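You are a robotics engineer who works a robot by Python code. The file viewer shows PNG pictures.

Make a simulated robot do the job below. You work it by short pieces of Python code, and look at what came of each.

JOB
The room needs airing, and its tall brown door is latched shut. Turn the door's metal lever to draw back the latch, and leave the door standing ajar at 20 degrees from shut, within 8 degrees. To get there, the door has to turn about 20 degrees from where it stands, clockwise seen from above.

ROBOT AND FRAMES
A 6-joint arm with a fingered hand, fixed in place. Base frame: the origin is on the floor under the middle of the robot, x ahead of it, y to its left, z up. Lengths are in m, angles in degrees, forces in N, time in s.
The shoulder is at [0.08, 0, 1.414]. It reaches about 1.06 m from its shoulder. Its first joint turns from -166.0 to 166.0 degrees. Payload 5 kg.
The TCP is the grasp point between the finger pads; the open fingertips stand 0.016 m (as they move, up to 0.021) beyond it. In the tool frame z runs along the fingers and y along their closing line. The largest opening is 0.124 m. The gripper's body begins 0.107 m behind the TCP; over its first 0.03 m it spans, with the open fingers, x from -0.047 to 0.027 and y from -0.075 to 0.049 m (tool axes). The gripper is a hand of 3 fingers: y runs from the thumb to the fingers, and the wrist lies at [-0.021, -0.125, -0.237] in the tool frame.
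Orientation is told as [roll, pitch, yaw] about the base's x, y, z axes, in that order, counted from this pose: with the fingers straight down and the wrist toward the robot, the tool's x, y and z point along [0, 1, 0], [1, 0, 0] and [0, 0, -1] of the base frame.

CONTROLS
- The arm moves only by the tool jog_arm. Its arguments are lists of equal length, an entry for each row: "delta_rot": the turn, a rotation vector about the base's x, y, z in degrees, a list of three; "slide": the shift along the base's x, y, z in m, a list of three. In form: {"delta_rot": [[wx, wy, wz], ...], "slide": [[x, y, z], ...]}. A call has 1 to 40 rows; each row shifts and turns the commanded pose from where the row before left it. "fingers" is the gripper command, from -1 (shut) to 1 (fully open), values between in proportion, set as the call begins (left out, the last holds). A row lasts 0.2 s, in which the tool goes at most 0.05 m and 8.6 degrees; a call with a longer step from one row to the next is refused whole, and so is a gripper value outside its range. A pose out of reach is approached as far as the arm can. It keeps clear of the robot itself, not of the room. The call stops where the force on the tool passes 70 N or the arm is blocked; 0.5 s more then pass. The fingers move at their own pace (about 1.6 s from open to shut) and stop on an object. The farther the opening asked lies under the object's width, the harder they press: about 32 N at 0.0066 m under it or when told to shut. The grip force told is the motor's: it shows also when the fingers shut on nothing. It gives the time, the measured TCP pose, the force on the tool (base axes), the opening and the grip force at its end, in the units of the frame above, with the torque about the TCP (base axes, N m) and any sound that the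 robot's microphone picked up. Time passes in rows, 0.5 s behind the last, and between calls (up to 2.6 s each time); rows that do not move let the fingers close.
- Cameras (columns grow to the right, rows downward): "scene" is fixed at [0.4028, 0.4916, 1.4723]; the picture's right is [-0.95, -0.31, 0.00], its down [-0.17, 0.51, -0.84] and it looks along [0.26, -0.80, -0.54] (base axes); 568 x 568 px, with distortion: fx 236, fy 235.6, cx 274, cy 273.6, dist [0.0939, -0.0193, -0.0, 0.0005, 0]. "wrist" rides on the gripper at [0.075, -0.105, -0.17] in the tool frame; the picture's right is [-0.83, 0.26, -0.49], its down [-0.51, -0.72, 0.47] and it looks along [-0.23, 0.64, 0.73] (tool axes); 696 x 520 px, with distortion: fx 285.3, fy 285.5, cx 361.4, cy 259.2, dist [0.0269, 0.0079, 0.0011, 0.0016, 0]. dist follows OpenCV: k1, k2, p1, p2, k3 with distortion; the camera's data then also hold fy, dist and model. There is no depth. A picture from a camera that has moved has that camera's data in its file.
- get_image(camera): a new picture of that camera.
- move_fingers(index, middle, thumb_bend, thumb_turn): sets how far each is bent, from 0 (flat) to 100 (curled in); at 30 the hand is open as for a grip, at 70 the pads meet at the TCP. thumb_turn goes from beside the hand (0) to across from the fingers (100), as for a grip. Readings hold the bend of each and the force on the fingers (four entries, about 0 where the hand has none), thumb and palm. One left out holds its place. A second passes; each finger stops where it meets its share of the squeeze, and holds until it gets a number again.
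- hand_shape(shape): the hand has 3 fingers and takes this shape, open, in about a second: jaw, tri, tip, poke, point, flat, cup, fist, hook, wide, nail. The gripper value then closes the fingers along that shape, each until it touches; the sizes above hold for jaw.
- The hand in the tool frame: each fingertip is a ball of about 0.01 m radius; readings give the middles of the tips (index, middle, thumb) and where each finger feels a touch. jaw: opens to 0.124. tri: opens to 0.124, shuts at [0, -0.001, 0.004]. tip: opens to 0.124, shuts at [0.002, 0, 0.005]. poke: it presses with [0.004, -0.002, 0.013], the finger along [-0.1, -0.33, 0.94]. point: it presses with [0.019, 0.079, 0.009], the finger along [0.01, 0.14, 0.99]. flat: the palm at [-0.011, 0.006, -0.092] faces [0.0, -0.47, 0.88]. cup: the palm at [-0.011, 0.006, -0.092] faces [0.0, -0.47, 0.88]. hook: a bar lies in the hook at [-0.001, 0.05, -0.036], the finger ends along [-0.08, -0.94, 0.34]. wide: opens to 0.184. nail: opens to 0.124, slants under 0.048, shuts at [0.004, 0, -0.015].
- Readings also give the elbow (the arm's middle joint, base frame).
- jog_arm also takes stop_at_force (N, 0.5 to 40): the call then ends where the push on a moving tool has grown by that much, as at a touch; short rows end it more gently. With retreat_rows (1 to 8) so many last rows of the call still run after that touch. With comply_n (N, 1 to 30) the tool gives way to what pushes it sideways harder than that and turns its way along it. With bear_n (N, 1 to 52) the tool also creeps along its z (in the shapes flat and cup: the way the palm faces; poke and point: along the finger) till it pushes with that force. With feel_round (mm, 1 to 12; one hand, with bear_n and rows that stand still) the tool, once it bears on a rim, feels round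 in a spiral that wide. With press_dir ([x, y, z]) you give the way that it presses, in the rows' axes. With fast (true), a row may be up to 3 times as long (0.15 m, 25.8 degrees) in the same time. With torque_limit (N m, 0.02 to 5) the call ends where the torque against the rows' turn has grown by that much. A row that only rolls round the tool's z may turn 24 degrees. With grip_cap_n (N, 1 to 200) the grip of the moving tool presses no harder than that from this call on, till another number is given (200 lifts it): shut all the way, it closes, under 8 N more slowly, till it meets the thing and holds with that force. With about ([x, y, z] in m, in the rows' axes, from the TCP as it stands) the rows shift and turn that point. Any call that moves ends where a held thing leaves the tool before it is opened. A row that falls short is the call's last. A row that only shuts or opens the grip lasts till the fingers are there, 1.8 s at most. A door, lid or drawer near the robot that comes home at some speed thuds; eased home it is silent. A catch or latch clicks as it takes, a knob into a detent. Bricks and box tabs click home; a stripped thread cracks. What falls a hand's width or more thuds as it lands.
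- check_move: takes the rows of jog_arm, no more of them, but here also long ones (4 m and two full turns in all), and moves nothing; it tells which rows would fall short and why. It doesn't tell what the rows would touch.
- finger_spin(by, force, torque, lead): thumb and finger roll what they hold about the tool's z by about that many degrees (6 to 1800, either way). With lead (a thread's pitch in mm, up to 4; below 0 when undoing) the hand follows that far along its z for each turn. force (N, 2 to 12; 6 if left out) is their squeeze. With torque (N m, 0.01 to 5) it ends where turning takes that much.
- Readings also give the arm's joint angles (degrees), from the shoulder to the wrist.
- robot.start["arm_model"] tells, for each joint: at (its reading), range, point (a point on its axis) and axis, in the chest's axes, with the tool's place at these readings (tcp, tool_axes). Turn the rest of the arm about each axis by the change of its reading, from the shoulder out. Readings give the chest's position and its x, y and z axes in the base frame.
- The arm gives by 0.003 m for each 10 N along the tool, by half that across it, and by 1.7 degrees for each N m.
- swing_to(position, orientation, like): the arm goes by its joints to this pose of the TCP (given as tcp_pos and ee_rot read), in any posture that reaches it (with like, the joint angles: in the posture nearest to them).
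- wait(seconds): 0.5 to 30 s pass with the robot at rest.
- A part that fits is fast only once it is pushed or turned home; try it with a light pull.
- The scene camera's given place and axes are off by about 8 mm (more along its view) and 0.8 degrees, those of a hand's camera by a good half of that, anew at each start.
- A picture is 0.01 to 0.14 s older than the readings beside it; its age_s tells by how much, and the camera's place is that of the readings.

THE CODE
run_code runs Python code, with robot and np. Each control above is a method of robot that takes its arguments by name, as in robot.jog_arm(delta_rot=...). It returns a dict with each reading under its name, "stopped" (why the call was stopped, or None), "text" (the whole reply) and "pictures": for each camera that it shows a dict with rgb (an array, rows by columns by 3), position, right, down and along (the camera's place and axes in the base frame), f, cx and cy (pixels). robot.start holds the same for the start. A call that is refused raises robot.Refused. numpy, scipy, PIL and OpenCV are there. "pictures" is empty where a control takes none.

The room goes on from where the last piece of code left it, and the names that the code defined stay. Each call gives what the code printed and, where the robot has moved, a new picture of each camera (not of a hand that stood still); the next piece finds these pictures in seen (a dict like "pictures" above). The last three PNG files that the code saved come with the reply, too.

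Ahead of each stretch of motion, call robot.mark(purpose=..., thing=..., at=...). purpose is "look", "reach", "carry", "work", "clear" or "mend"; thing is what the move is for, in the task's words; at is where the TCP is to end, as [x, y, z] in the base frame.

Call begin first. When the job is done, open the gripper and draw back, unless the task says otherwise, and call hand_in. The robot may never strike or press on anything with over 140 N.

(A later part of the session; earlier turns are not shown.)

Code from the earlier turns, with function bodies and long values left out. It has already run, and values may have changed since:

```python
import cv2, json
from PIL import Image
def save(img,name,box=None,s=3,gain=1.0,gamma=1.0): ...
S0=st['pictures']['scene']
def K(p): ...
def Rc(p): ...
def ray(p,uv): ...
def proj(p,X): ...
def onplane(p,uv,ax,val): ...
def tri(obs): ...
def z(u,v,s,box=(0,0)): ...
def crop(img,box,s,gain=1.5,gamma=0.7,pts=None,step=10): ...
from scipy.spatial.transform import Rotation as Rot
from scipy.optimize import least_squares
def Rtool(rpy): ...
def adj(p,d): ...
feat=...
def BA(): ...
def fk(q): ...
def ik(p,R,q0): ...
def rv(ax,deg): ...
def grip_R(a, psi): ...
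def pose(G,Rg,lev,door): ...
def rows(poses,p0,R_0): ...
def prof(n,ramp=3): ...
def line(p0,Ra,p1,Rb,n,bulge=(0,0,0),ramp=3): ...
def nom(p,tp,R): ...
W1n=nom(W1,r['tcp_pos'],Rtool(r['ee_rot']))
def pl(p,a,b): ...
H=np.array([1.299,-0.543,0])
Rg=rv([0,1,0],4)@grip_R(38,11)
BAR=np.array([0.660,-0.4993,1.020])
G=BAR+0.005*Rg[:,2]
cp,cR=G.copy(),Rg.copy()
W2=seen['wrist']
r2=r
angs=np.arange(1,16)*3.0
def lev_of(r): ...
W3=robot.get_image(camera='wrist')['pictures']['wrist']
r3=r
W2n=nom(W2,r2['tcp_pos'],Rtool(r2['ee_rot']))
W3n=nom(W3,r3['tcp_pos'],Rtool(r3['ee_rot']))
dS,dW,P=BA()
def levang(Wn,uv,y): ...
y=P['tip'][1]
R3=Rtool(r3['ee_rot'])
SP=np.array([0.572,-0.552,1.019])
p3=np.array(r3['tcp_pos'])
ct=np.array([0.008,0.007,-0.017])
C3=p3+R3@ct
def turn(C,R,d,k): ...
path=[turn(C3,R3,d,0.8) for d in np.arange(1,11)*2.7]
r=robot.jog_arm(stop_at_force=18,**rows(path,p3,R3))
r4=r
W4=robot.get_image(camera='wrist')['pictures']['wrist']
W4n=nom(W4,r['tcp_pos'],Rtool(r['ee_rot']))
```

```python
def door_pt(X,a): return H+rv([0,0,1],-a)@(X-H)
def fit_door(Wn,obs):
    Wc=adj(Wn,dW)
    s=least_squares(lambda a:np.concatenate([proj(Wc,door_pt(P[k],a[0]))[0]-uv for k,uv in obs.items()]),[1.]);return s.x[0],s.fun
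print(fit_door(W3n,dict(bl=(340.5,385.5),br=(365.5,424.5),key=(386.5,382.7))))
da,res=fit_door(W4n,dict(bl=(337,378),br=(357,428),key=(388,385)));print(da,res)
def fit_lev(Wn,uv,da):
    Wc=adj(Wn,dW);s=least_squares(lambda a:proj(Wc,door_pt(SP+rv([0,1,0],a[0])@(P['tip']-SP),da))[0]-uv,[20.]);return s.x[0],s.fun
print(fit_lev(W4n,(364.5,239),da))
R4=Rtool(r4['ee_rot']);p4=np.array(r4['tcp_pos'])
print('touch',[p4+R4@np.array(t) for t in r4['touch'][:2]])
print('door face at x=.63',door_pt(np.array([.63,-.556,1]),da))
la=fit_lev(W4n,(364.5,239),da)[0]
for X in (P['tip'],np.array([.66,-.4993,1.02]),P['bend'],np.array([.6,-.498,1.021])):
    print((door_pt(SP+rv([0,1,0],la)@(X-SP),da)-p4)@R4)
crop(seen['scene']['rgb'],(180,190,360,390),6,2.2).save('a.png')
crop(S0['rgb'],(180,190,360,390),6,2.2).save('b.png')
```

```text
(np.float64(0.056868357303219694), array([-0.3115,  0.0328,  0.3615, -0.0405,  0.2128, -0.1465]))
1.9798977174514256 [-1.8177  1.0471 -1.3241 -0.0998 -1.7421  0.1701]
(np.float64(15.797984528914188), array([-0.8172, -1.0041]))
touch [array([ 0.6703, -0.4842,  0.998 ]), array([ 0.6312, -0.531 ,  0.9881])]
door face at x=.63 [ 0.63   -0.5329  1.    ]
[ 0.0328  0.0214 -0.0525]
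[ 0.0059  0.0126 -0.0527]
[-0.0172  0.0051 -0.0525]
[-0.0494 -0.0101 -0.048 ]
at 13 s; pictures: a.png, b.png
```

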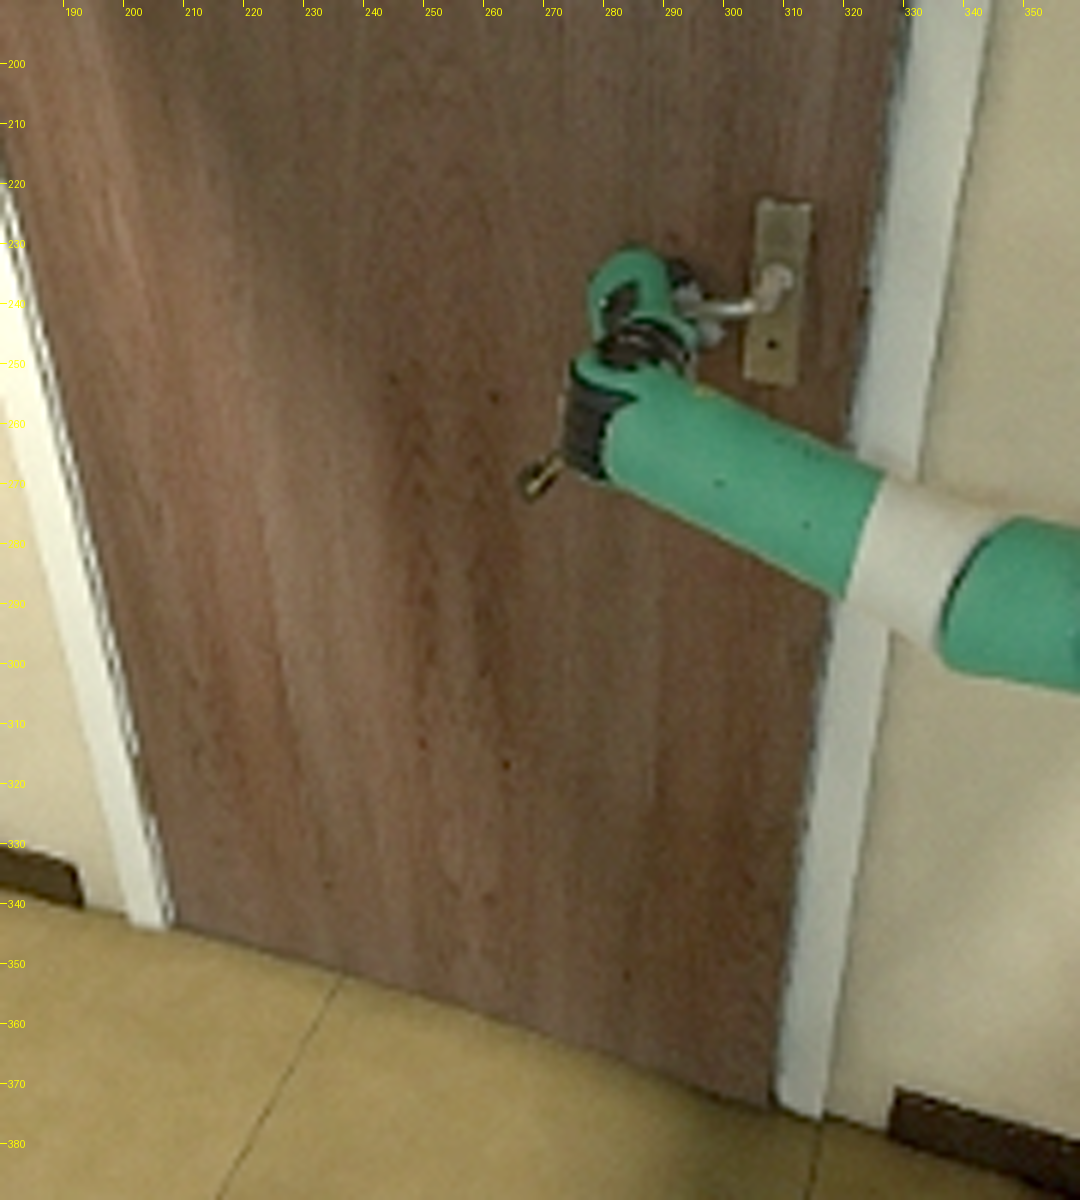

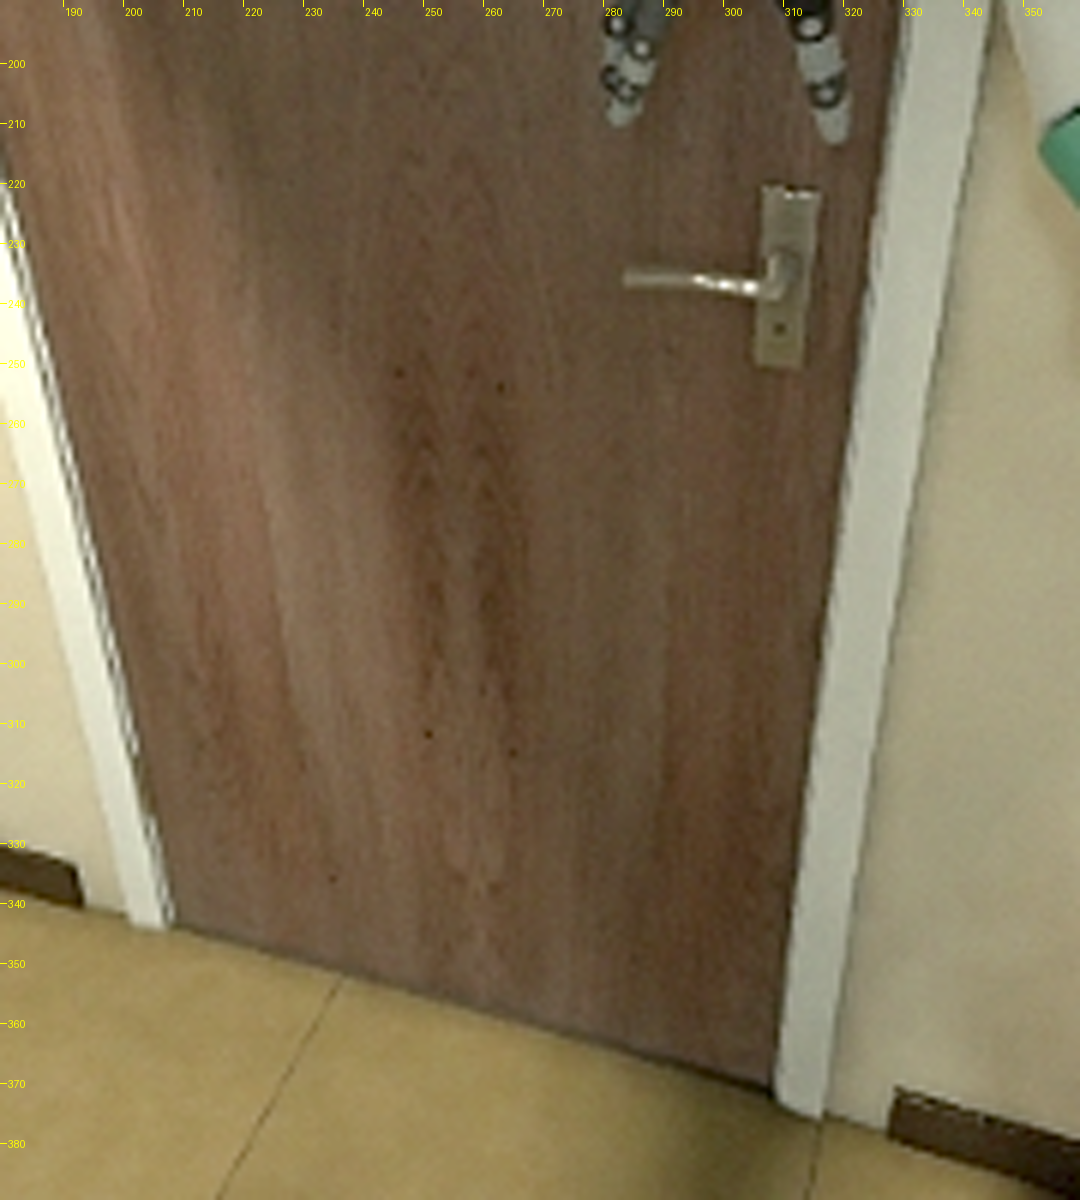

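```python
def to_door(p,R,a): B=rv([0,0,1],a);return H+B@(p-H),B@R
def from_door(p,R,a): return to_door(p,R,-a)
pr,Rr=to_door(p4,R4,da)
Gend=BAR-Rg@np.array([0.004,0.010,-0.023]);print(pr,Gend)
def polar(p): d=p-SP;return np.array([np.hypot(d[0],d[2]),np.arctan2(-d[2],d[0]),p[1]])
def unpolar(c): return np.array([SP[0]+c[0]*np.cos(c[1]),c[2],SP[2]-c[0]*np.sin(c[1])])
c0,c1=polar(pr),polar(Gend);w=Rot.from_matrix(Rg@Rr.T).as_rotvec()
n=26;v=np.array([min(1,(i+1)/6,(n-i)/9) for i in range(n)]);ss=np.cumsum(v)/v.sum()
sm=lambda t:(lambda u:u*u*(3-2*u))(np.clip(t,0,1))
path=[]
for s in ss:
    a=da+(20-da)*s;b=sm((a-4.5)/11);c=c0+(c1-c0)*b;c[2]=c0[2]+(c1[2]-c0[2])*sm(s/0.6)
    path.append(from_door(unpolar(c),Rot.from_rotvec(w*b).as_matrix()@Rr,a))
rw=rows(path,p4,R4);print(np.linalg.norm(rw['slide'],axis=1),np.linalg.norm(rw['delta_rot'],axis=1).max())
ck=robot.check_move(**rw)['text'];print(ck)
if ck.startswith('every row is in reach'):
    robot.mark(purpose="work",thing="the tall brown door",at=path[-1][0].tolist())
    r=robot.jog_arm(**rw);print(r['text']);r5=r
    W5=robot.get_image(camera='wrist')['pictures']['wrist'];W5n=nom(W5,r['tcp_pos'],Rtool(r['ee_rot']))
    crop(W5['rgb'],(280,220,560,500),4,2.5,step=20).save('b.png');print(path[-1][0])
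```

```text
[ 0.6311 -0.5339  0.9627] [ 0.6589 -0.5115  0.9978]
[0.0018 0.0037 0.0057 0.008  0.0104 0.013  0.0135 0.014  0.0143 0.0144
 0.0143 0.0139 0.0132 0.0122 0.0112 0.0108 0.0104 0.0103 0.0092 0.008
 0.0069 0.0057 0.0046 0.0034 0.0023 0.0011] 5.0914613259330475
every row is in reach
fingertips at the last pose, as now bent (base frame): [[0.715, -0.305, 1.003], [0.693, -0.294, 0.996], [0.709, -0.294, 0.998]]
time_s: 18.3
tcp_pos: [0.7085, -0.2939, 0.9965]
ee_rot: [4.8, -51.9, -105.1]
ft_force: [0.1, -0.1, 0.4]
torque: [0.0, 0.03, 0.01]
gripper_width: 0.0
grip_force: 24.3
shape: jaw
bend: [70.0, 72.0, 74.0, 100.0]
finger forces: [0.9, 0.0, 0.0, 0.0, 0.0, 0.0]
fingertips: [[0.0091, 0.0098, 0.005], [-0.0153, 0.002, 0.0023], [0.0003, 0.0006, 0.0]]
touch: [[0.012, 0.015, -0.023], -, -]
joint angles: [2.7, 39.6, 0.0, 44.8, -88.2, -98.4, 98.7]
elbow: [0.3716, -0.0141, 1.1183]
joints allow a turn about the tool's z of: [10.0, -220.0]
chest position: [0.0002, -0.0004, 1.4133]
chest axes: [[1.0, 0.0, 0.0], [0.0, 1.0, 0.0], [0.0, 0.0, 1.0]]
heard: thud
[ 0.7083 -0.2945  0.9978]
at 18 s; pictures: scene, wrist, b.png
```

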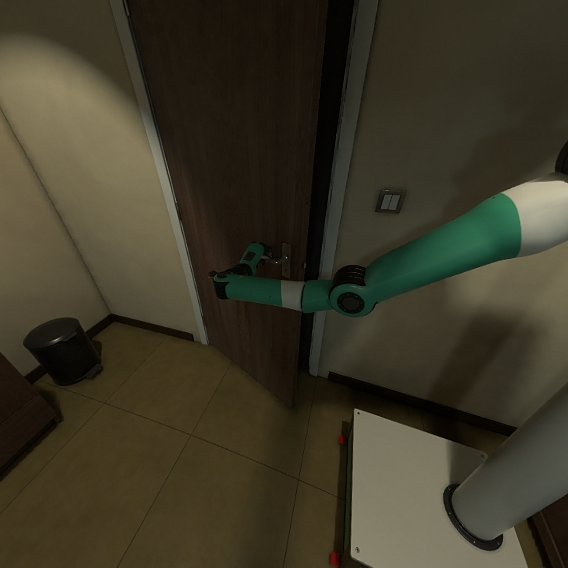

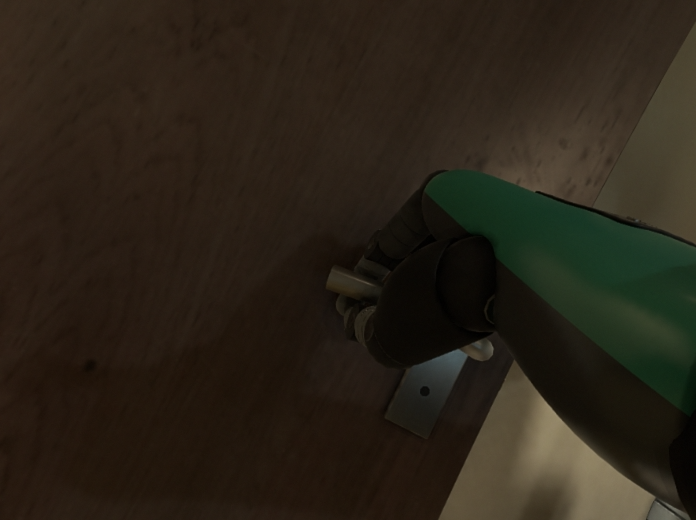

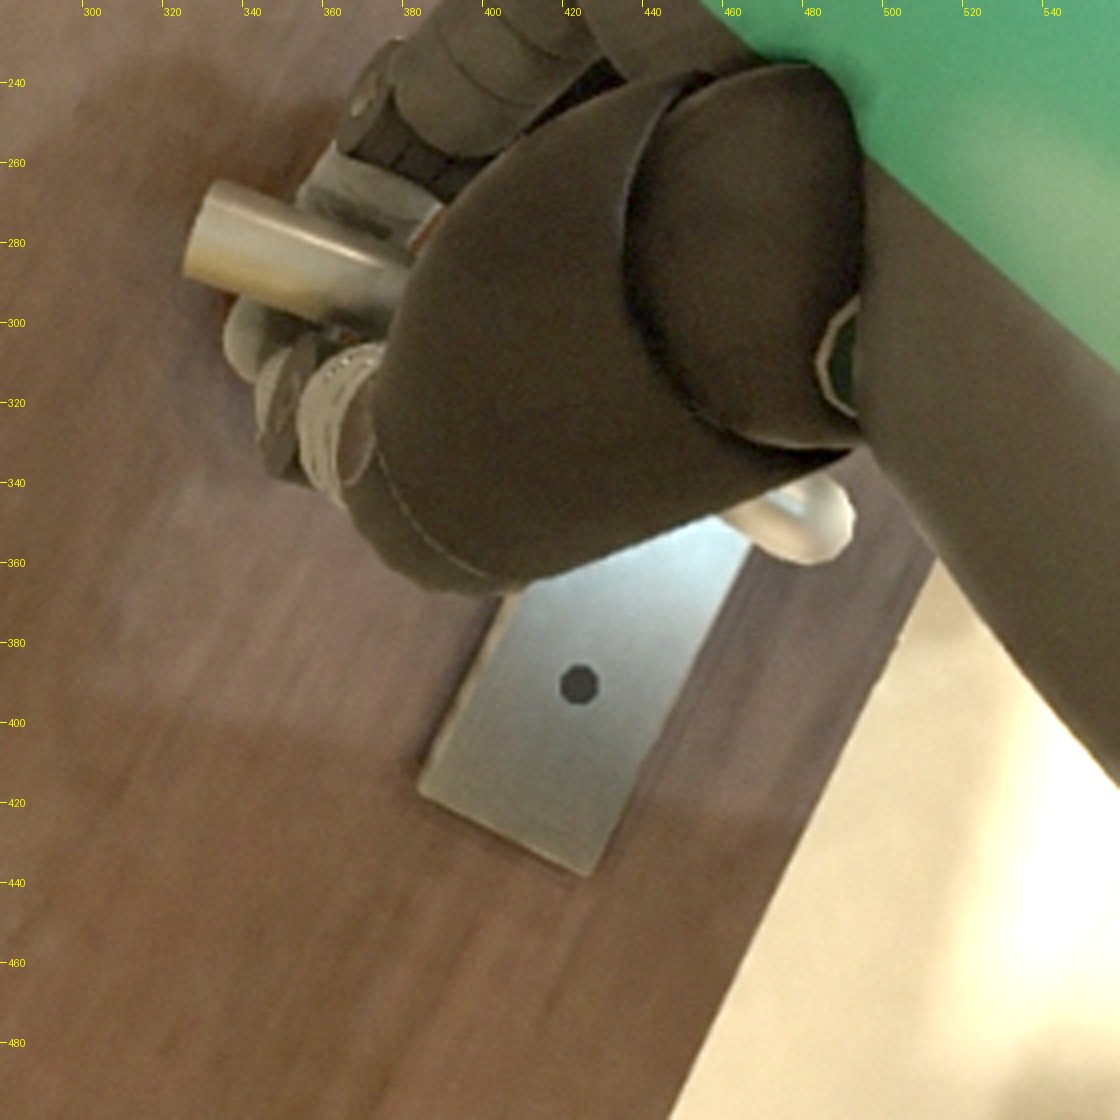

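```python
da,res=fit_door(W5n,dict(bl=(383.7,417),br=(426,439),key=(424,390.5)));print(da,res)
print(fit_lev(W5n,(329,276),da))
S5=seen['scene'];R5=Rtool(r5['ee_rot']);p5=np.array(r5['tcp_pos'])
for X in (P['tip'],np.array([.66,-.4993,1.02]),P['bend']): print((door_pt(X,da)-p5)@R5)
d=np.abs(cv2.GaussianBlur(S5['rgb'].astype(float),(0,0),1)-cv2.GaussianBlur(S0['rgb'].astype(float),(0,0),1)).max(2)
Image.fromarray(cv2.resize(np.clip(d*8,0,255).astype(np.uint8),None,fx=2,fy=2)).save('a.png')
Sa=adj(S0,dS)
crop(S5['rgb'],(180,220,370,430),6,2.4,pts=proj(Sa,[door_pt(np.array([x,-.55,.008]),da) for x in (.51,.7,.9,1.1,1.29)])).save('b.png')
save(S5['rgb'],'c.png',None,2,1.6,0.7)
```

```text
20.330626234325976 [ 3.1347 -1.0375  2.6674 -2.2954  2.299  -0.3605]
(np.float64(0.17574134243257075), array([5.0494, 2.5109]))
[ 0.032   0.0087 -0.0186]
[ 0.0048  0.0092 -0.0261]
[-0.0187  0.0096 -0.0322]
at 18 s; pictures: a.png, b.png, c.png
```

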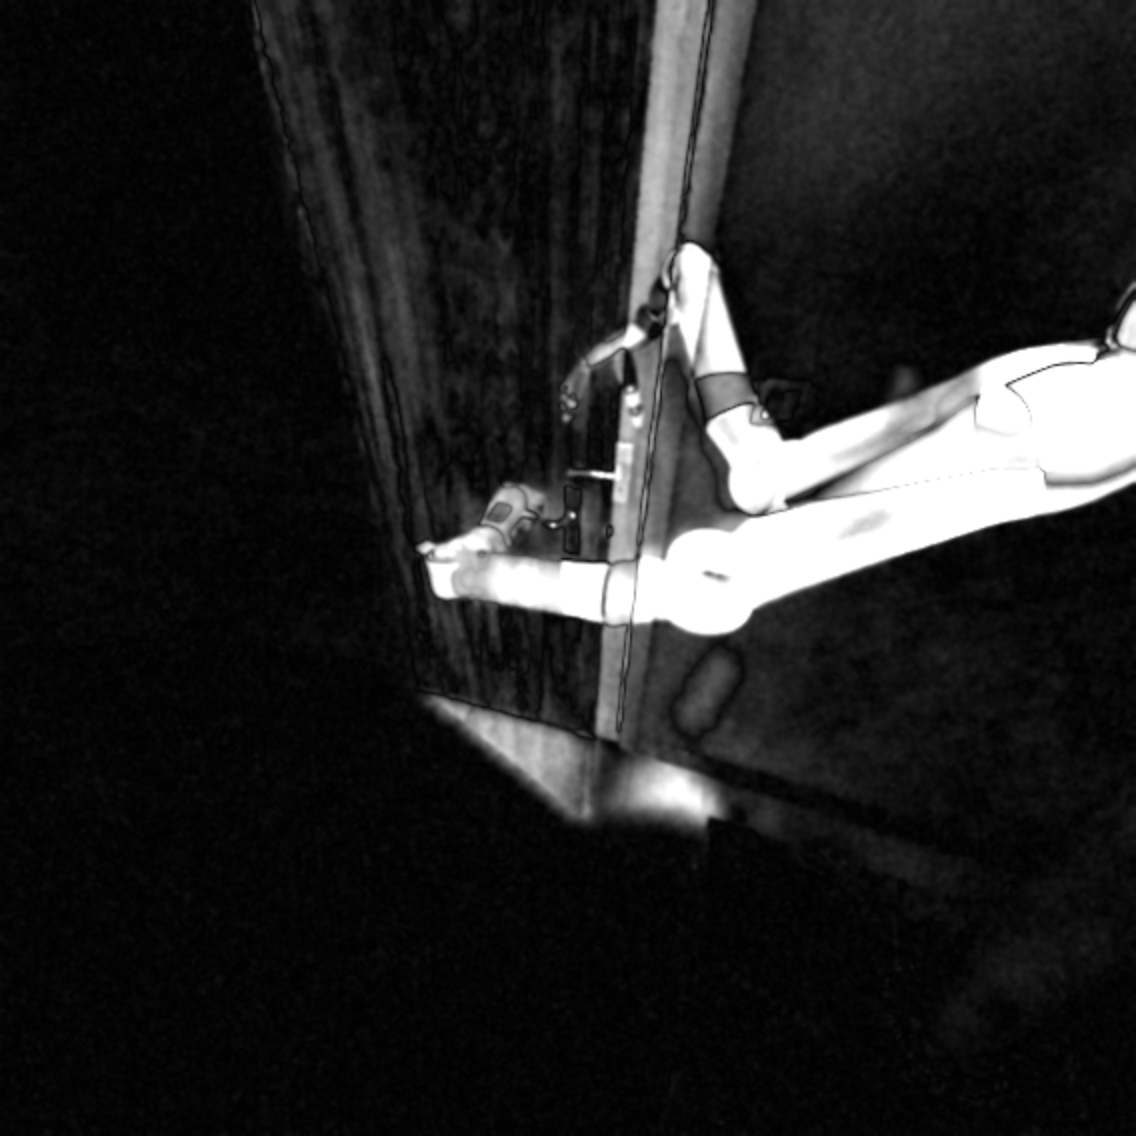

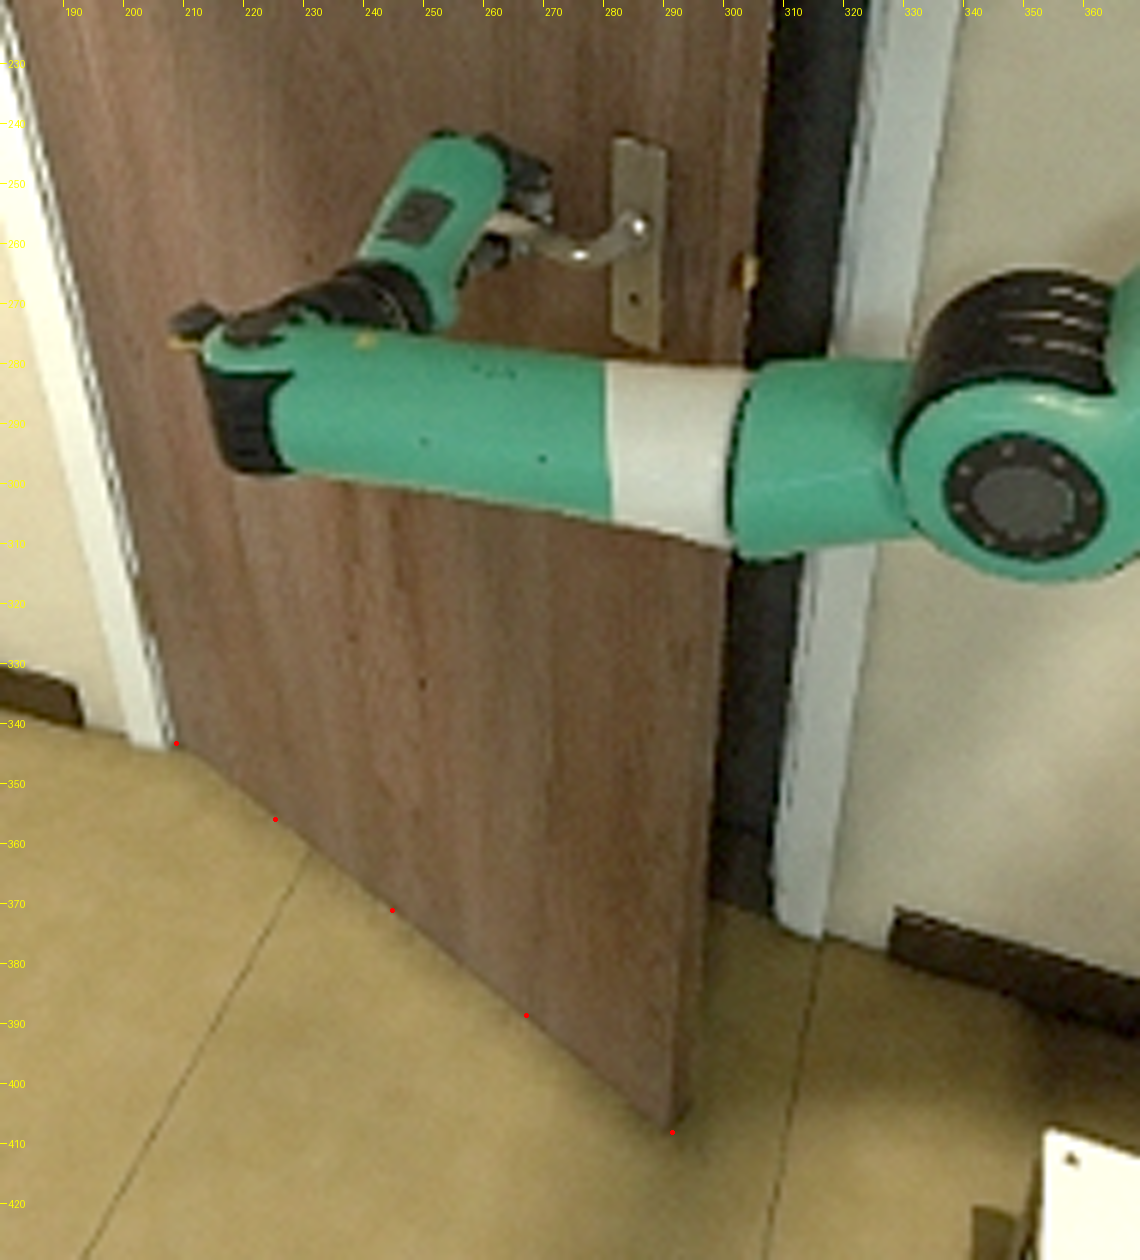

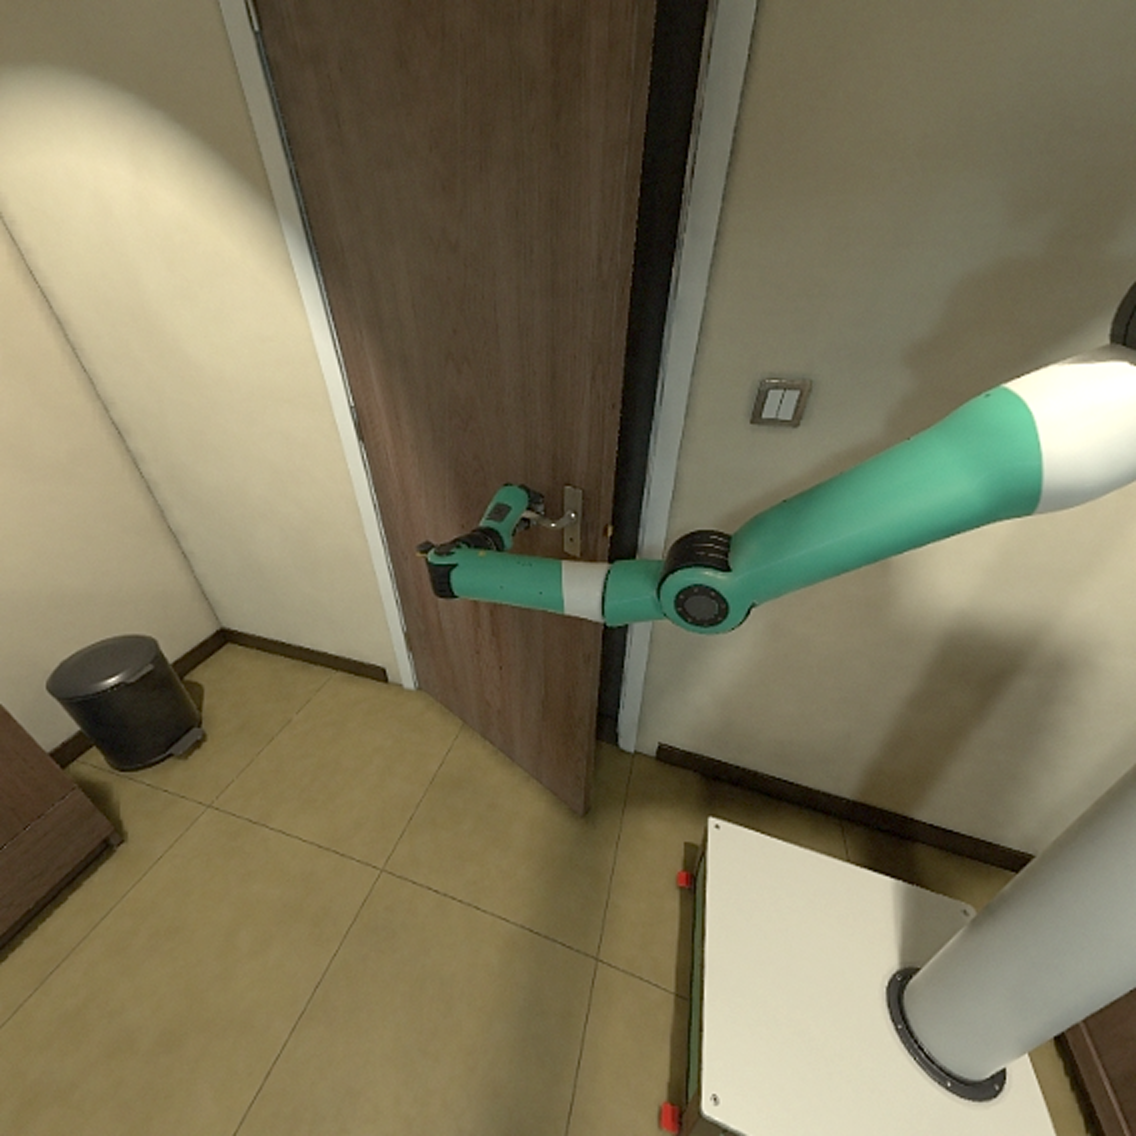

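```python
pa=p5+R5@np.array([0,0.010,-0.065]);pb=pa+np.array([-0.05,0.07,0.04])
pathA=line(p5,R5,pa,R5,6,ramp=2);pathB=line(pa,R5,pb,R5,7,ramp=2)
ck=robot.check_move(**rows(pathA+pathB,p5,R5))['text'];print(ck)
if ck.startswith('every row is in reach'):
    robot.mark(purpose="clear",thing="the door's metal lever",at=pb.tolist())
    r=robot.jog_arm(slide=[[0,0,0]],delta_rot=[[0,0,0]],fingers=-0.27);print(r['text'])
    if r['gripper_width']>0.038:
        r=robot.jog_arm(**rows(pathA,p5,R5));print(r['text'])
        if r['stopped'] is None:
            r=robot.jog_arm(fingers=1,**rows(pathB,pa,R5));print(r['text'])
```

```text
every row is in reach
fingertips at the last pose, as now bent (base frame): [[0.672, -0.191, 1.09], [0.65, -0.181, 1.084], [0.665, -0.179, 1.084]]
time_s: 19.5
tcp_pos: [0.7085, -0.2937, 0.9963]
ee_rot: [4.8, -52.0, -104.9]
ft_force: [-0.1, -0.2, -0.4]
mean force: [-0.04, 0.09, 0.1]
torque: [-0.02, 0.04, -0.03]
gripper_width: 0.0442
grip_force: 0.0
shape: jaw
bend: [55.0, 56.0, 55.0, 100.0]
finger forces: [0.0, 0.6, 0.0, 0.0, 0.1, 0.0]
fingertips: [[0.008, 0.0324, 0.0044], [-0.0154, 0.0314, 0.0049], [0.0006, -0.0324, 0.0027]]
touch: [-, [-0.0173, 0.0555, 0.0003], -]
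joint angles: [2.6, 39.6, 0.0, 44.7, -88.2, -98.5, 98.8]
elbow: [0.3716, -0.0141, 1.1183]
joints allow a turn about the tool's z of: [10.0, -220.0]
chest position: [0.0003, -0.0004, 1.4133]
chest axes: [[1.0, 0.0, 0.0], [0.0, 1.0, 0.0], [0.0, 0.0, 1.0]]
time_s: 21.1
tcp_pos: [0.7146, -0.2493, 1.0436]
ee_rot: [4.7, -51.9, -105.0]
ft_force: [0.2, 0.0, -0.1]
torque: [0.0, -0.02, -0.02]
gripper_width: 0.0447
grip_force: 0.1
shape: jaw
bend: [55.0, 55.0, 55.0, 100.0]
finger forces: [0.1, 0.0, 0.0, 0.0, 0.1, 0.1]
fingertips: [[0.008, 0.0324, 0.0044], [-0.0163, 0.0331, 0.0052], [0.0003, -0.0327, 0.0043]]
joint angles: [-1.2, 39.5, 0.0, 52.4, -89.4, -102.5, 91.2]
elbow: [0.3758, 0.0065, 1.1162]
joints allow a turn about the tool's z of: [20.0, -190.0]
chest position: [0.0002, -0.0004, 1.4133]
chest axes: [[1.0, 0.0, 0.0], [0.0, 1.0, 0.0], [0.0, 0.0, 1.0]]
time_s: 22.9
tcp_pos: [0.6658, -0.1779, 1.0835]
ee_rot: [4.7, -51.9, -104.9]
ft_force: [0.0, -0.9, 0.3]
torque: [0.0, 0.03, 0.02]
gripper_width: 0.1173
grip_force: 0.0
shape: jaw
bend: [30.0, 30.0, 34.0, 97.0]
finger forces: [0.0, 0.0, 0.0, 0.1, 0.0, 0.0]
fingertips: [[0.0086, 0.0709, 0.0044], [-0.0165, 0.0711, 0.0052], [-0.0003, -0.072, 0.0021]]
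joint angles: [-7.9, 31.8, 0.0, 71.9, -93.7, -108.7, 78.7]
elbow: [0.3328, 0.0322, 1.0819]
joints allow a turn about the tool's z of: [10.0, -150.0]
chest position: [0.0002, -0.0004, 1.4133]
chest axes: [[1.0, 0.0, 0.0], [0.0, 1.0, 0.0], [0.0, 0.0, 1.0]]
at 23 s; pictures: scene, wrist
```

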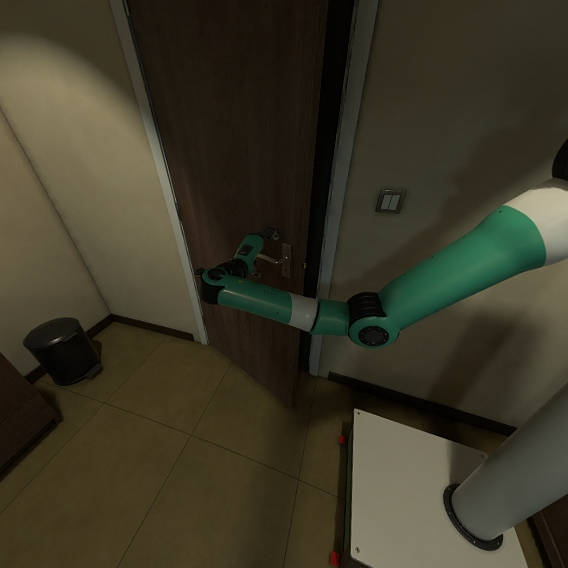

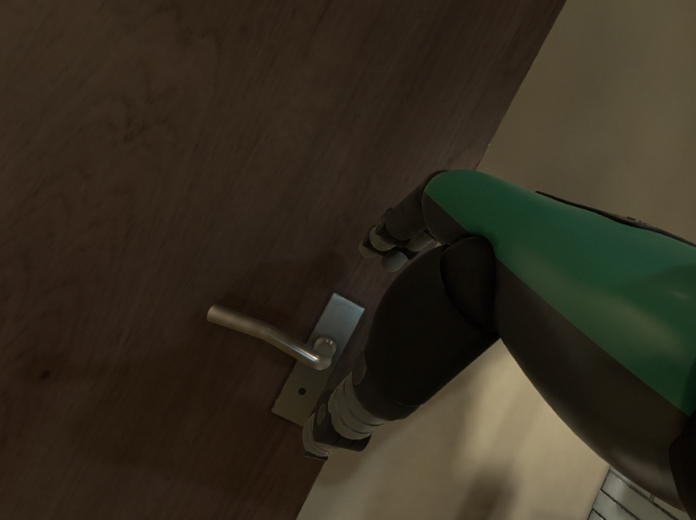

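```python
W6=seen['wrist'];W6n=nom(W6,r['tcp_pos'],Rtool(r['ee_rot']));S6=seen['scene']
da,res=fit_door(W6n,dict(bl=(272,412),key=(302,391.5),ptr=(365,309)));print('door',da,res,'lever',fit_lev(W6n,(211,313),da))
robot.wait(seconds=2)
S7=robot.get_image(camera='scene')['pictures']['scene'];W7=robot.get_image(camera='wrist')['pictures']['wrist']
g=lambda p:cv2.cvtColor(p['rgb'],cv2.COLOR_RGB2GRAY).astype(np.float32)[280:430,190:360]
print('shift in wrist picture',cv2.phaseCorrelate(g(W6),g(W7)))
crop(S7['rgb'],(180,220,370,430),6,2.4,pts=proj(Sa,[door_pt(np.array([x,-.55,.008]),da) for x in (.51,.7,.9,1.1,1.29)])).save('b.png')
a,b=onplane(Sa,(208,343.5),2,.008),onplane(Sa,(291,407.5),2,.008);print('bottom edge',np.degrees(np.arctan2(b[1]-a[1],a[0]-b[0])))
```

```text
door 20.731872190722115 [ 3.3222  0.429   4.0407  1.0608  3.5222 -0.2346] lever (np.float64(0.6005821309188709), array([3.5697, 1.8284]))
shift in wrist picture ((0.04795166867154421, 0.11006243519157977), 0.9873096282393844)
bottom edge 19.908995660041256
at 27 s; pictures: scene, wrist, b.png
```

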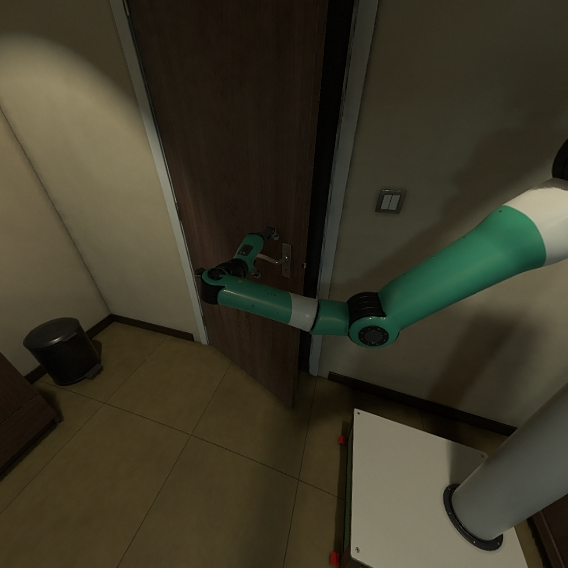

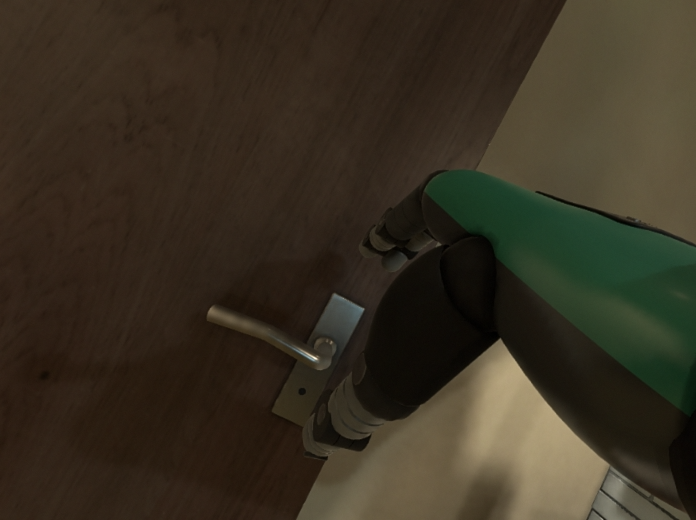

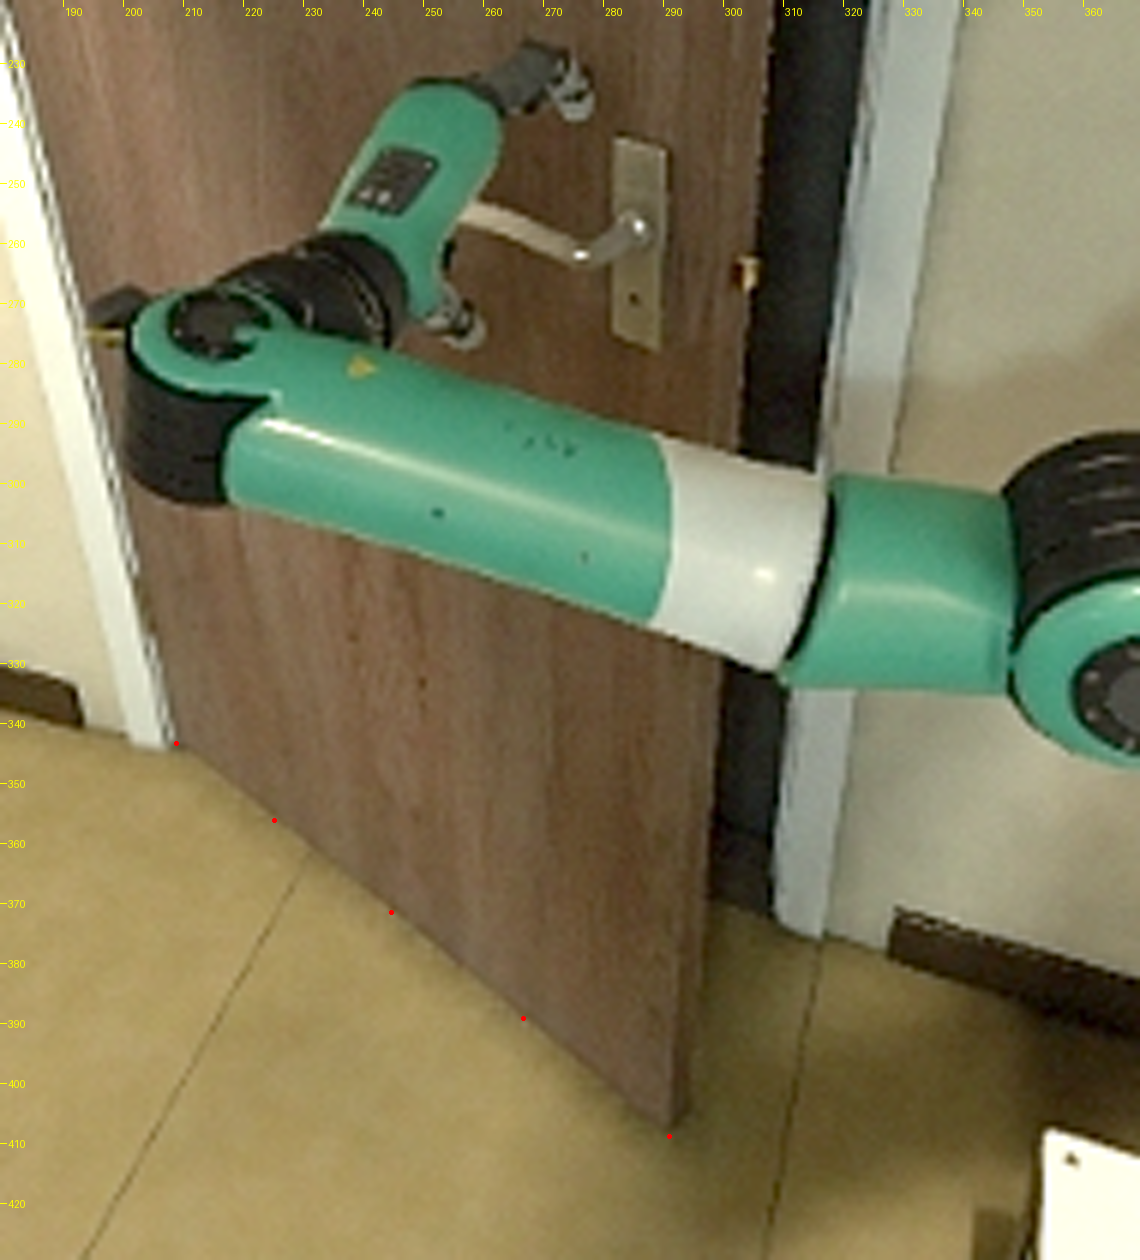

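Request:
hand_in()

```text
Handed in.
```

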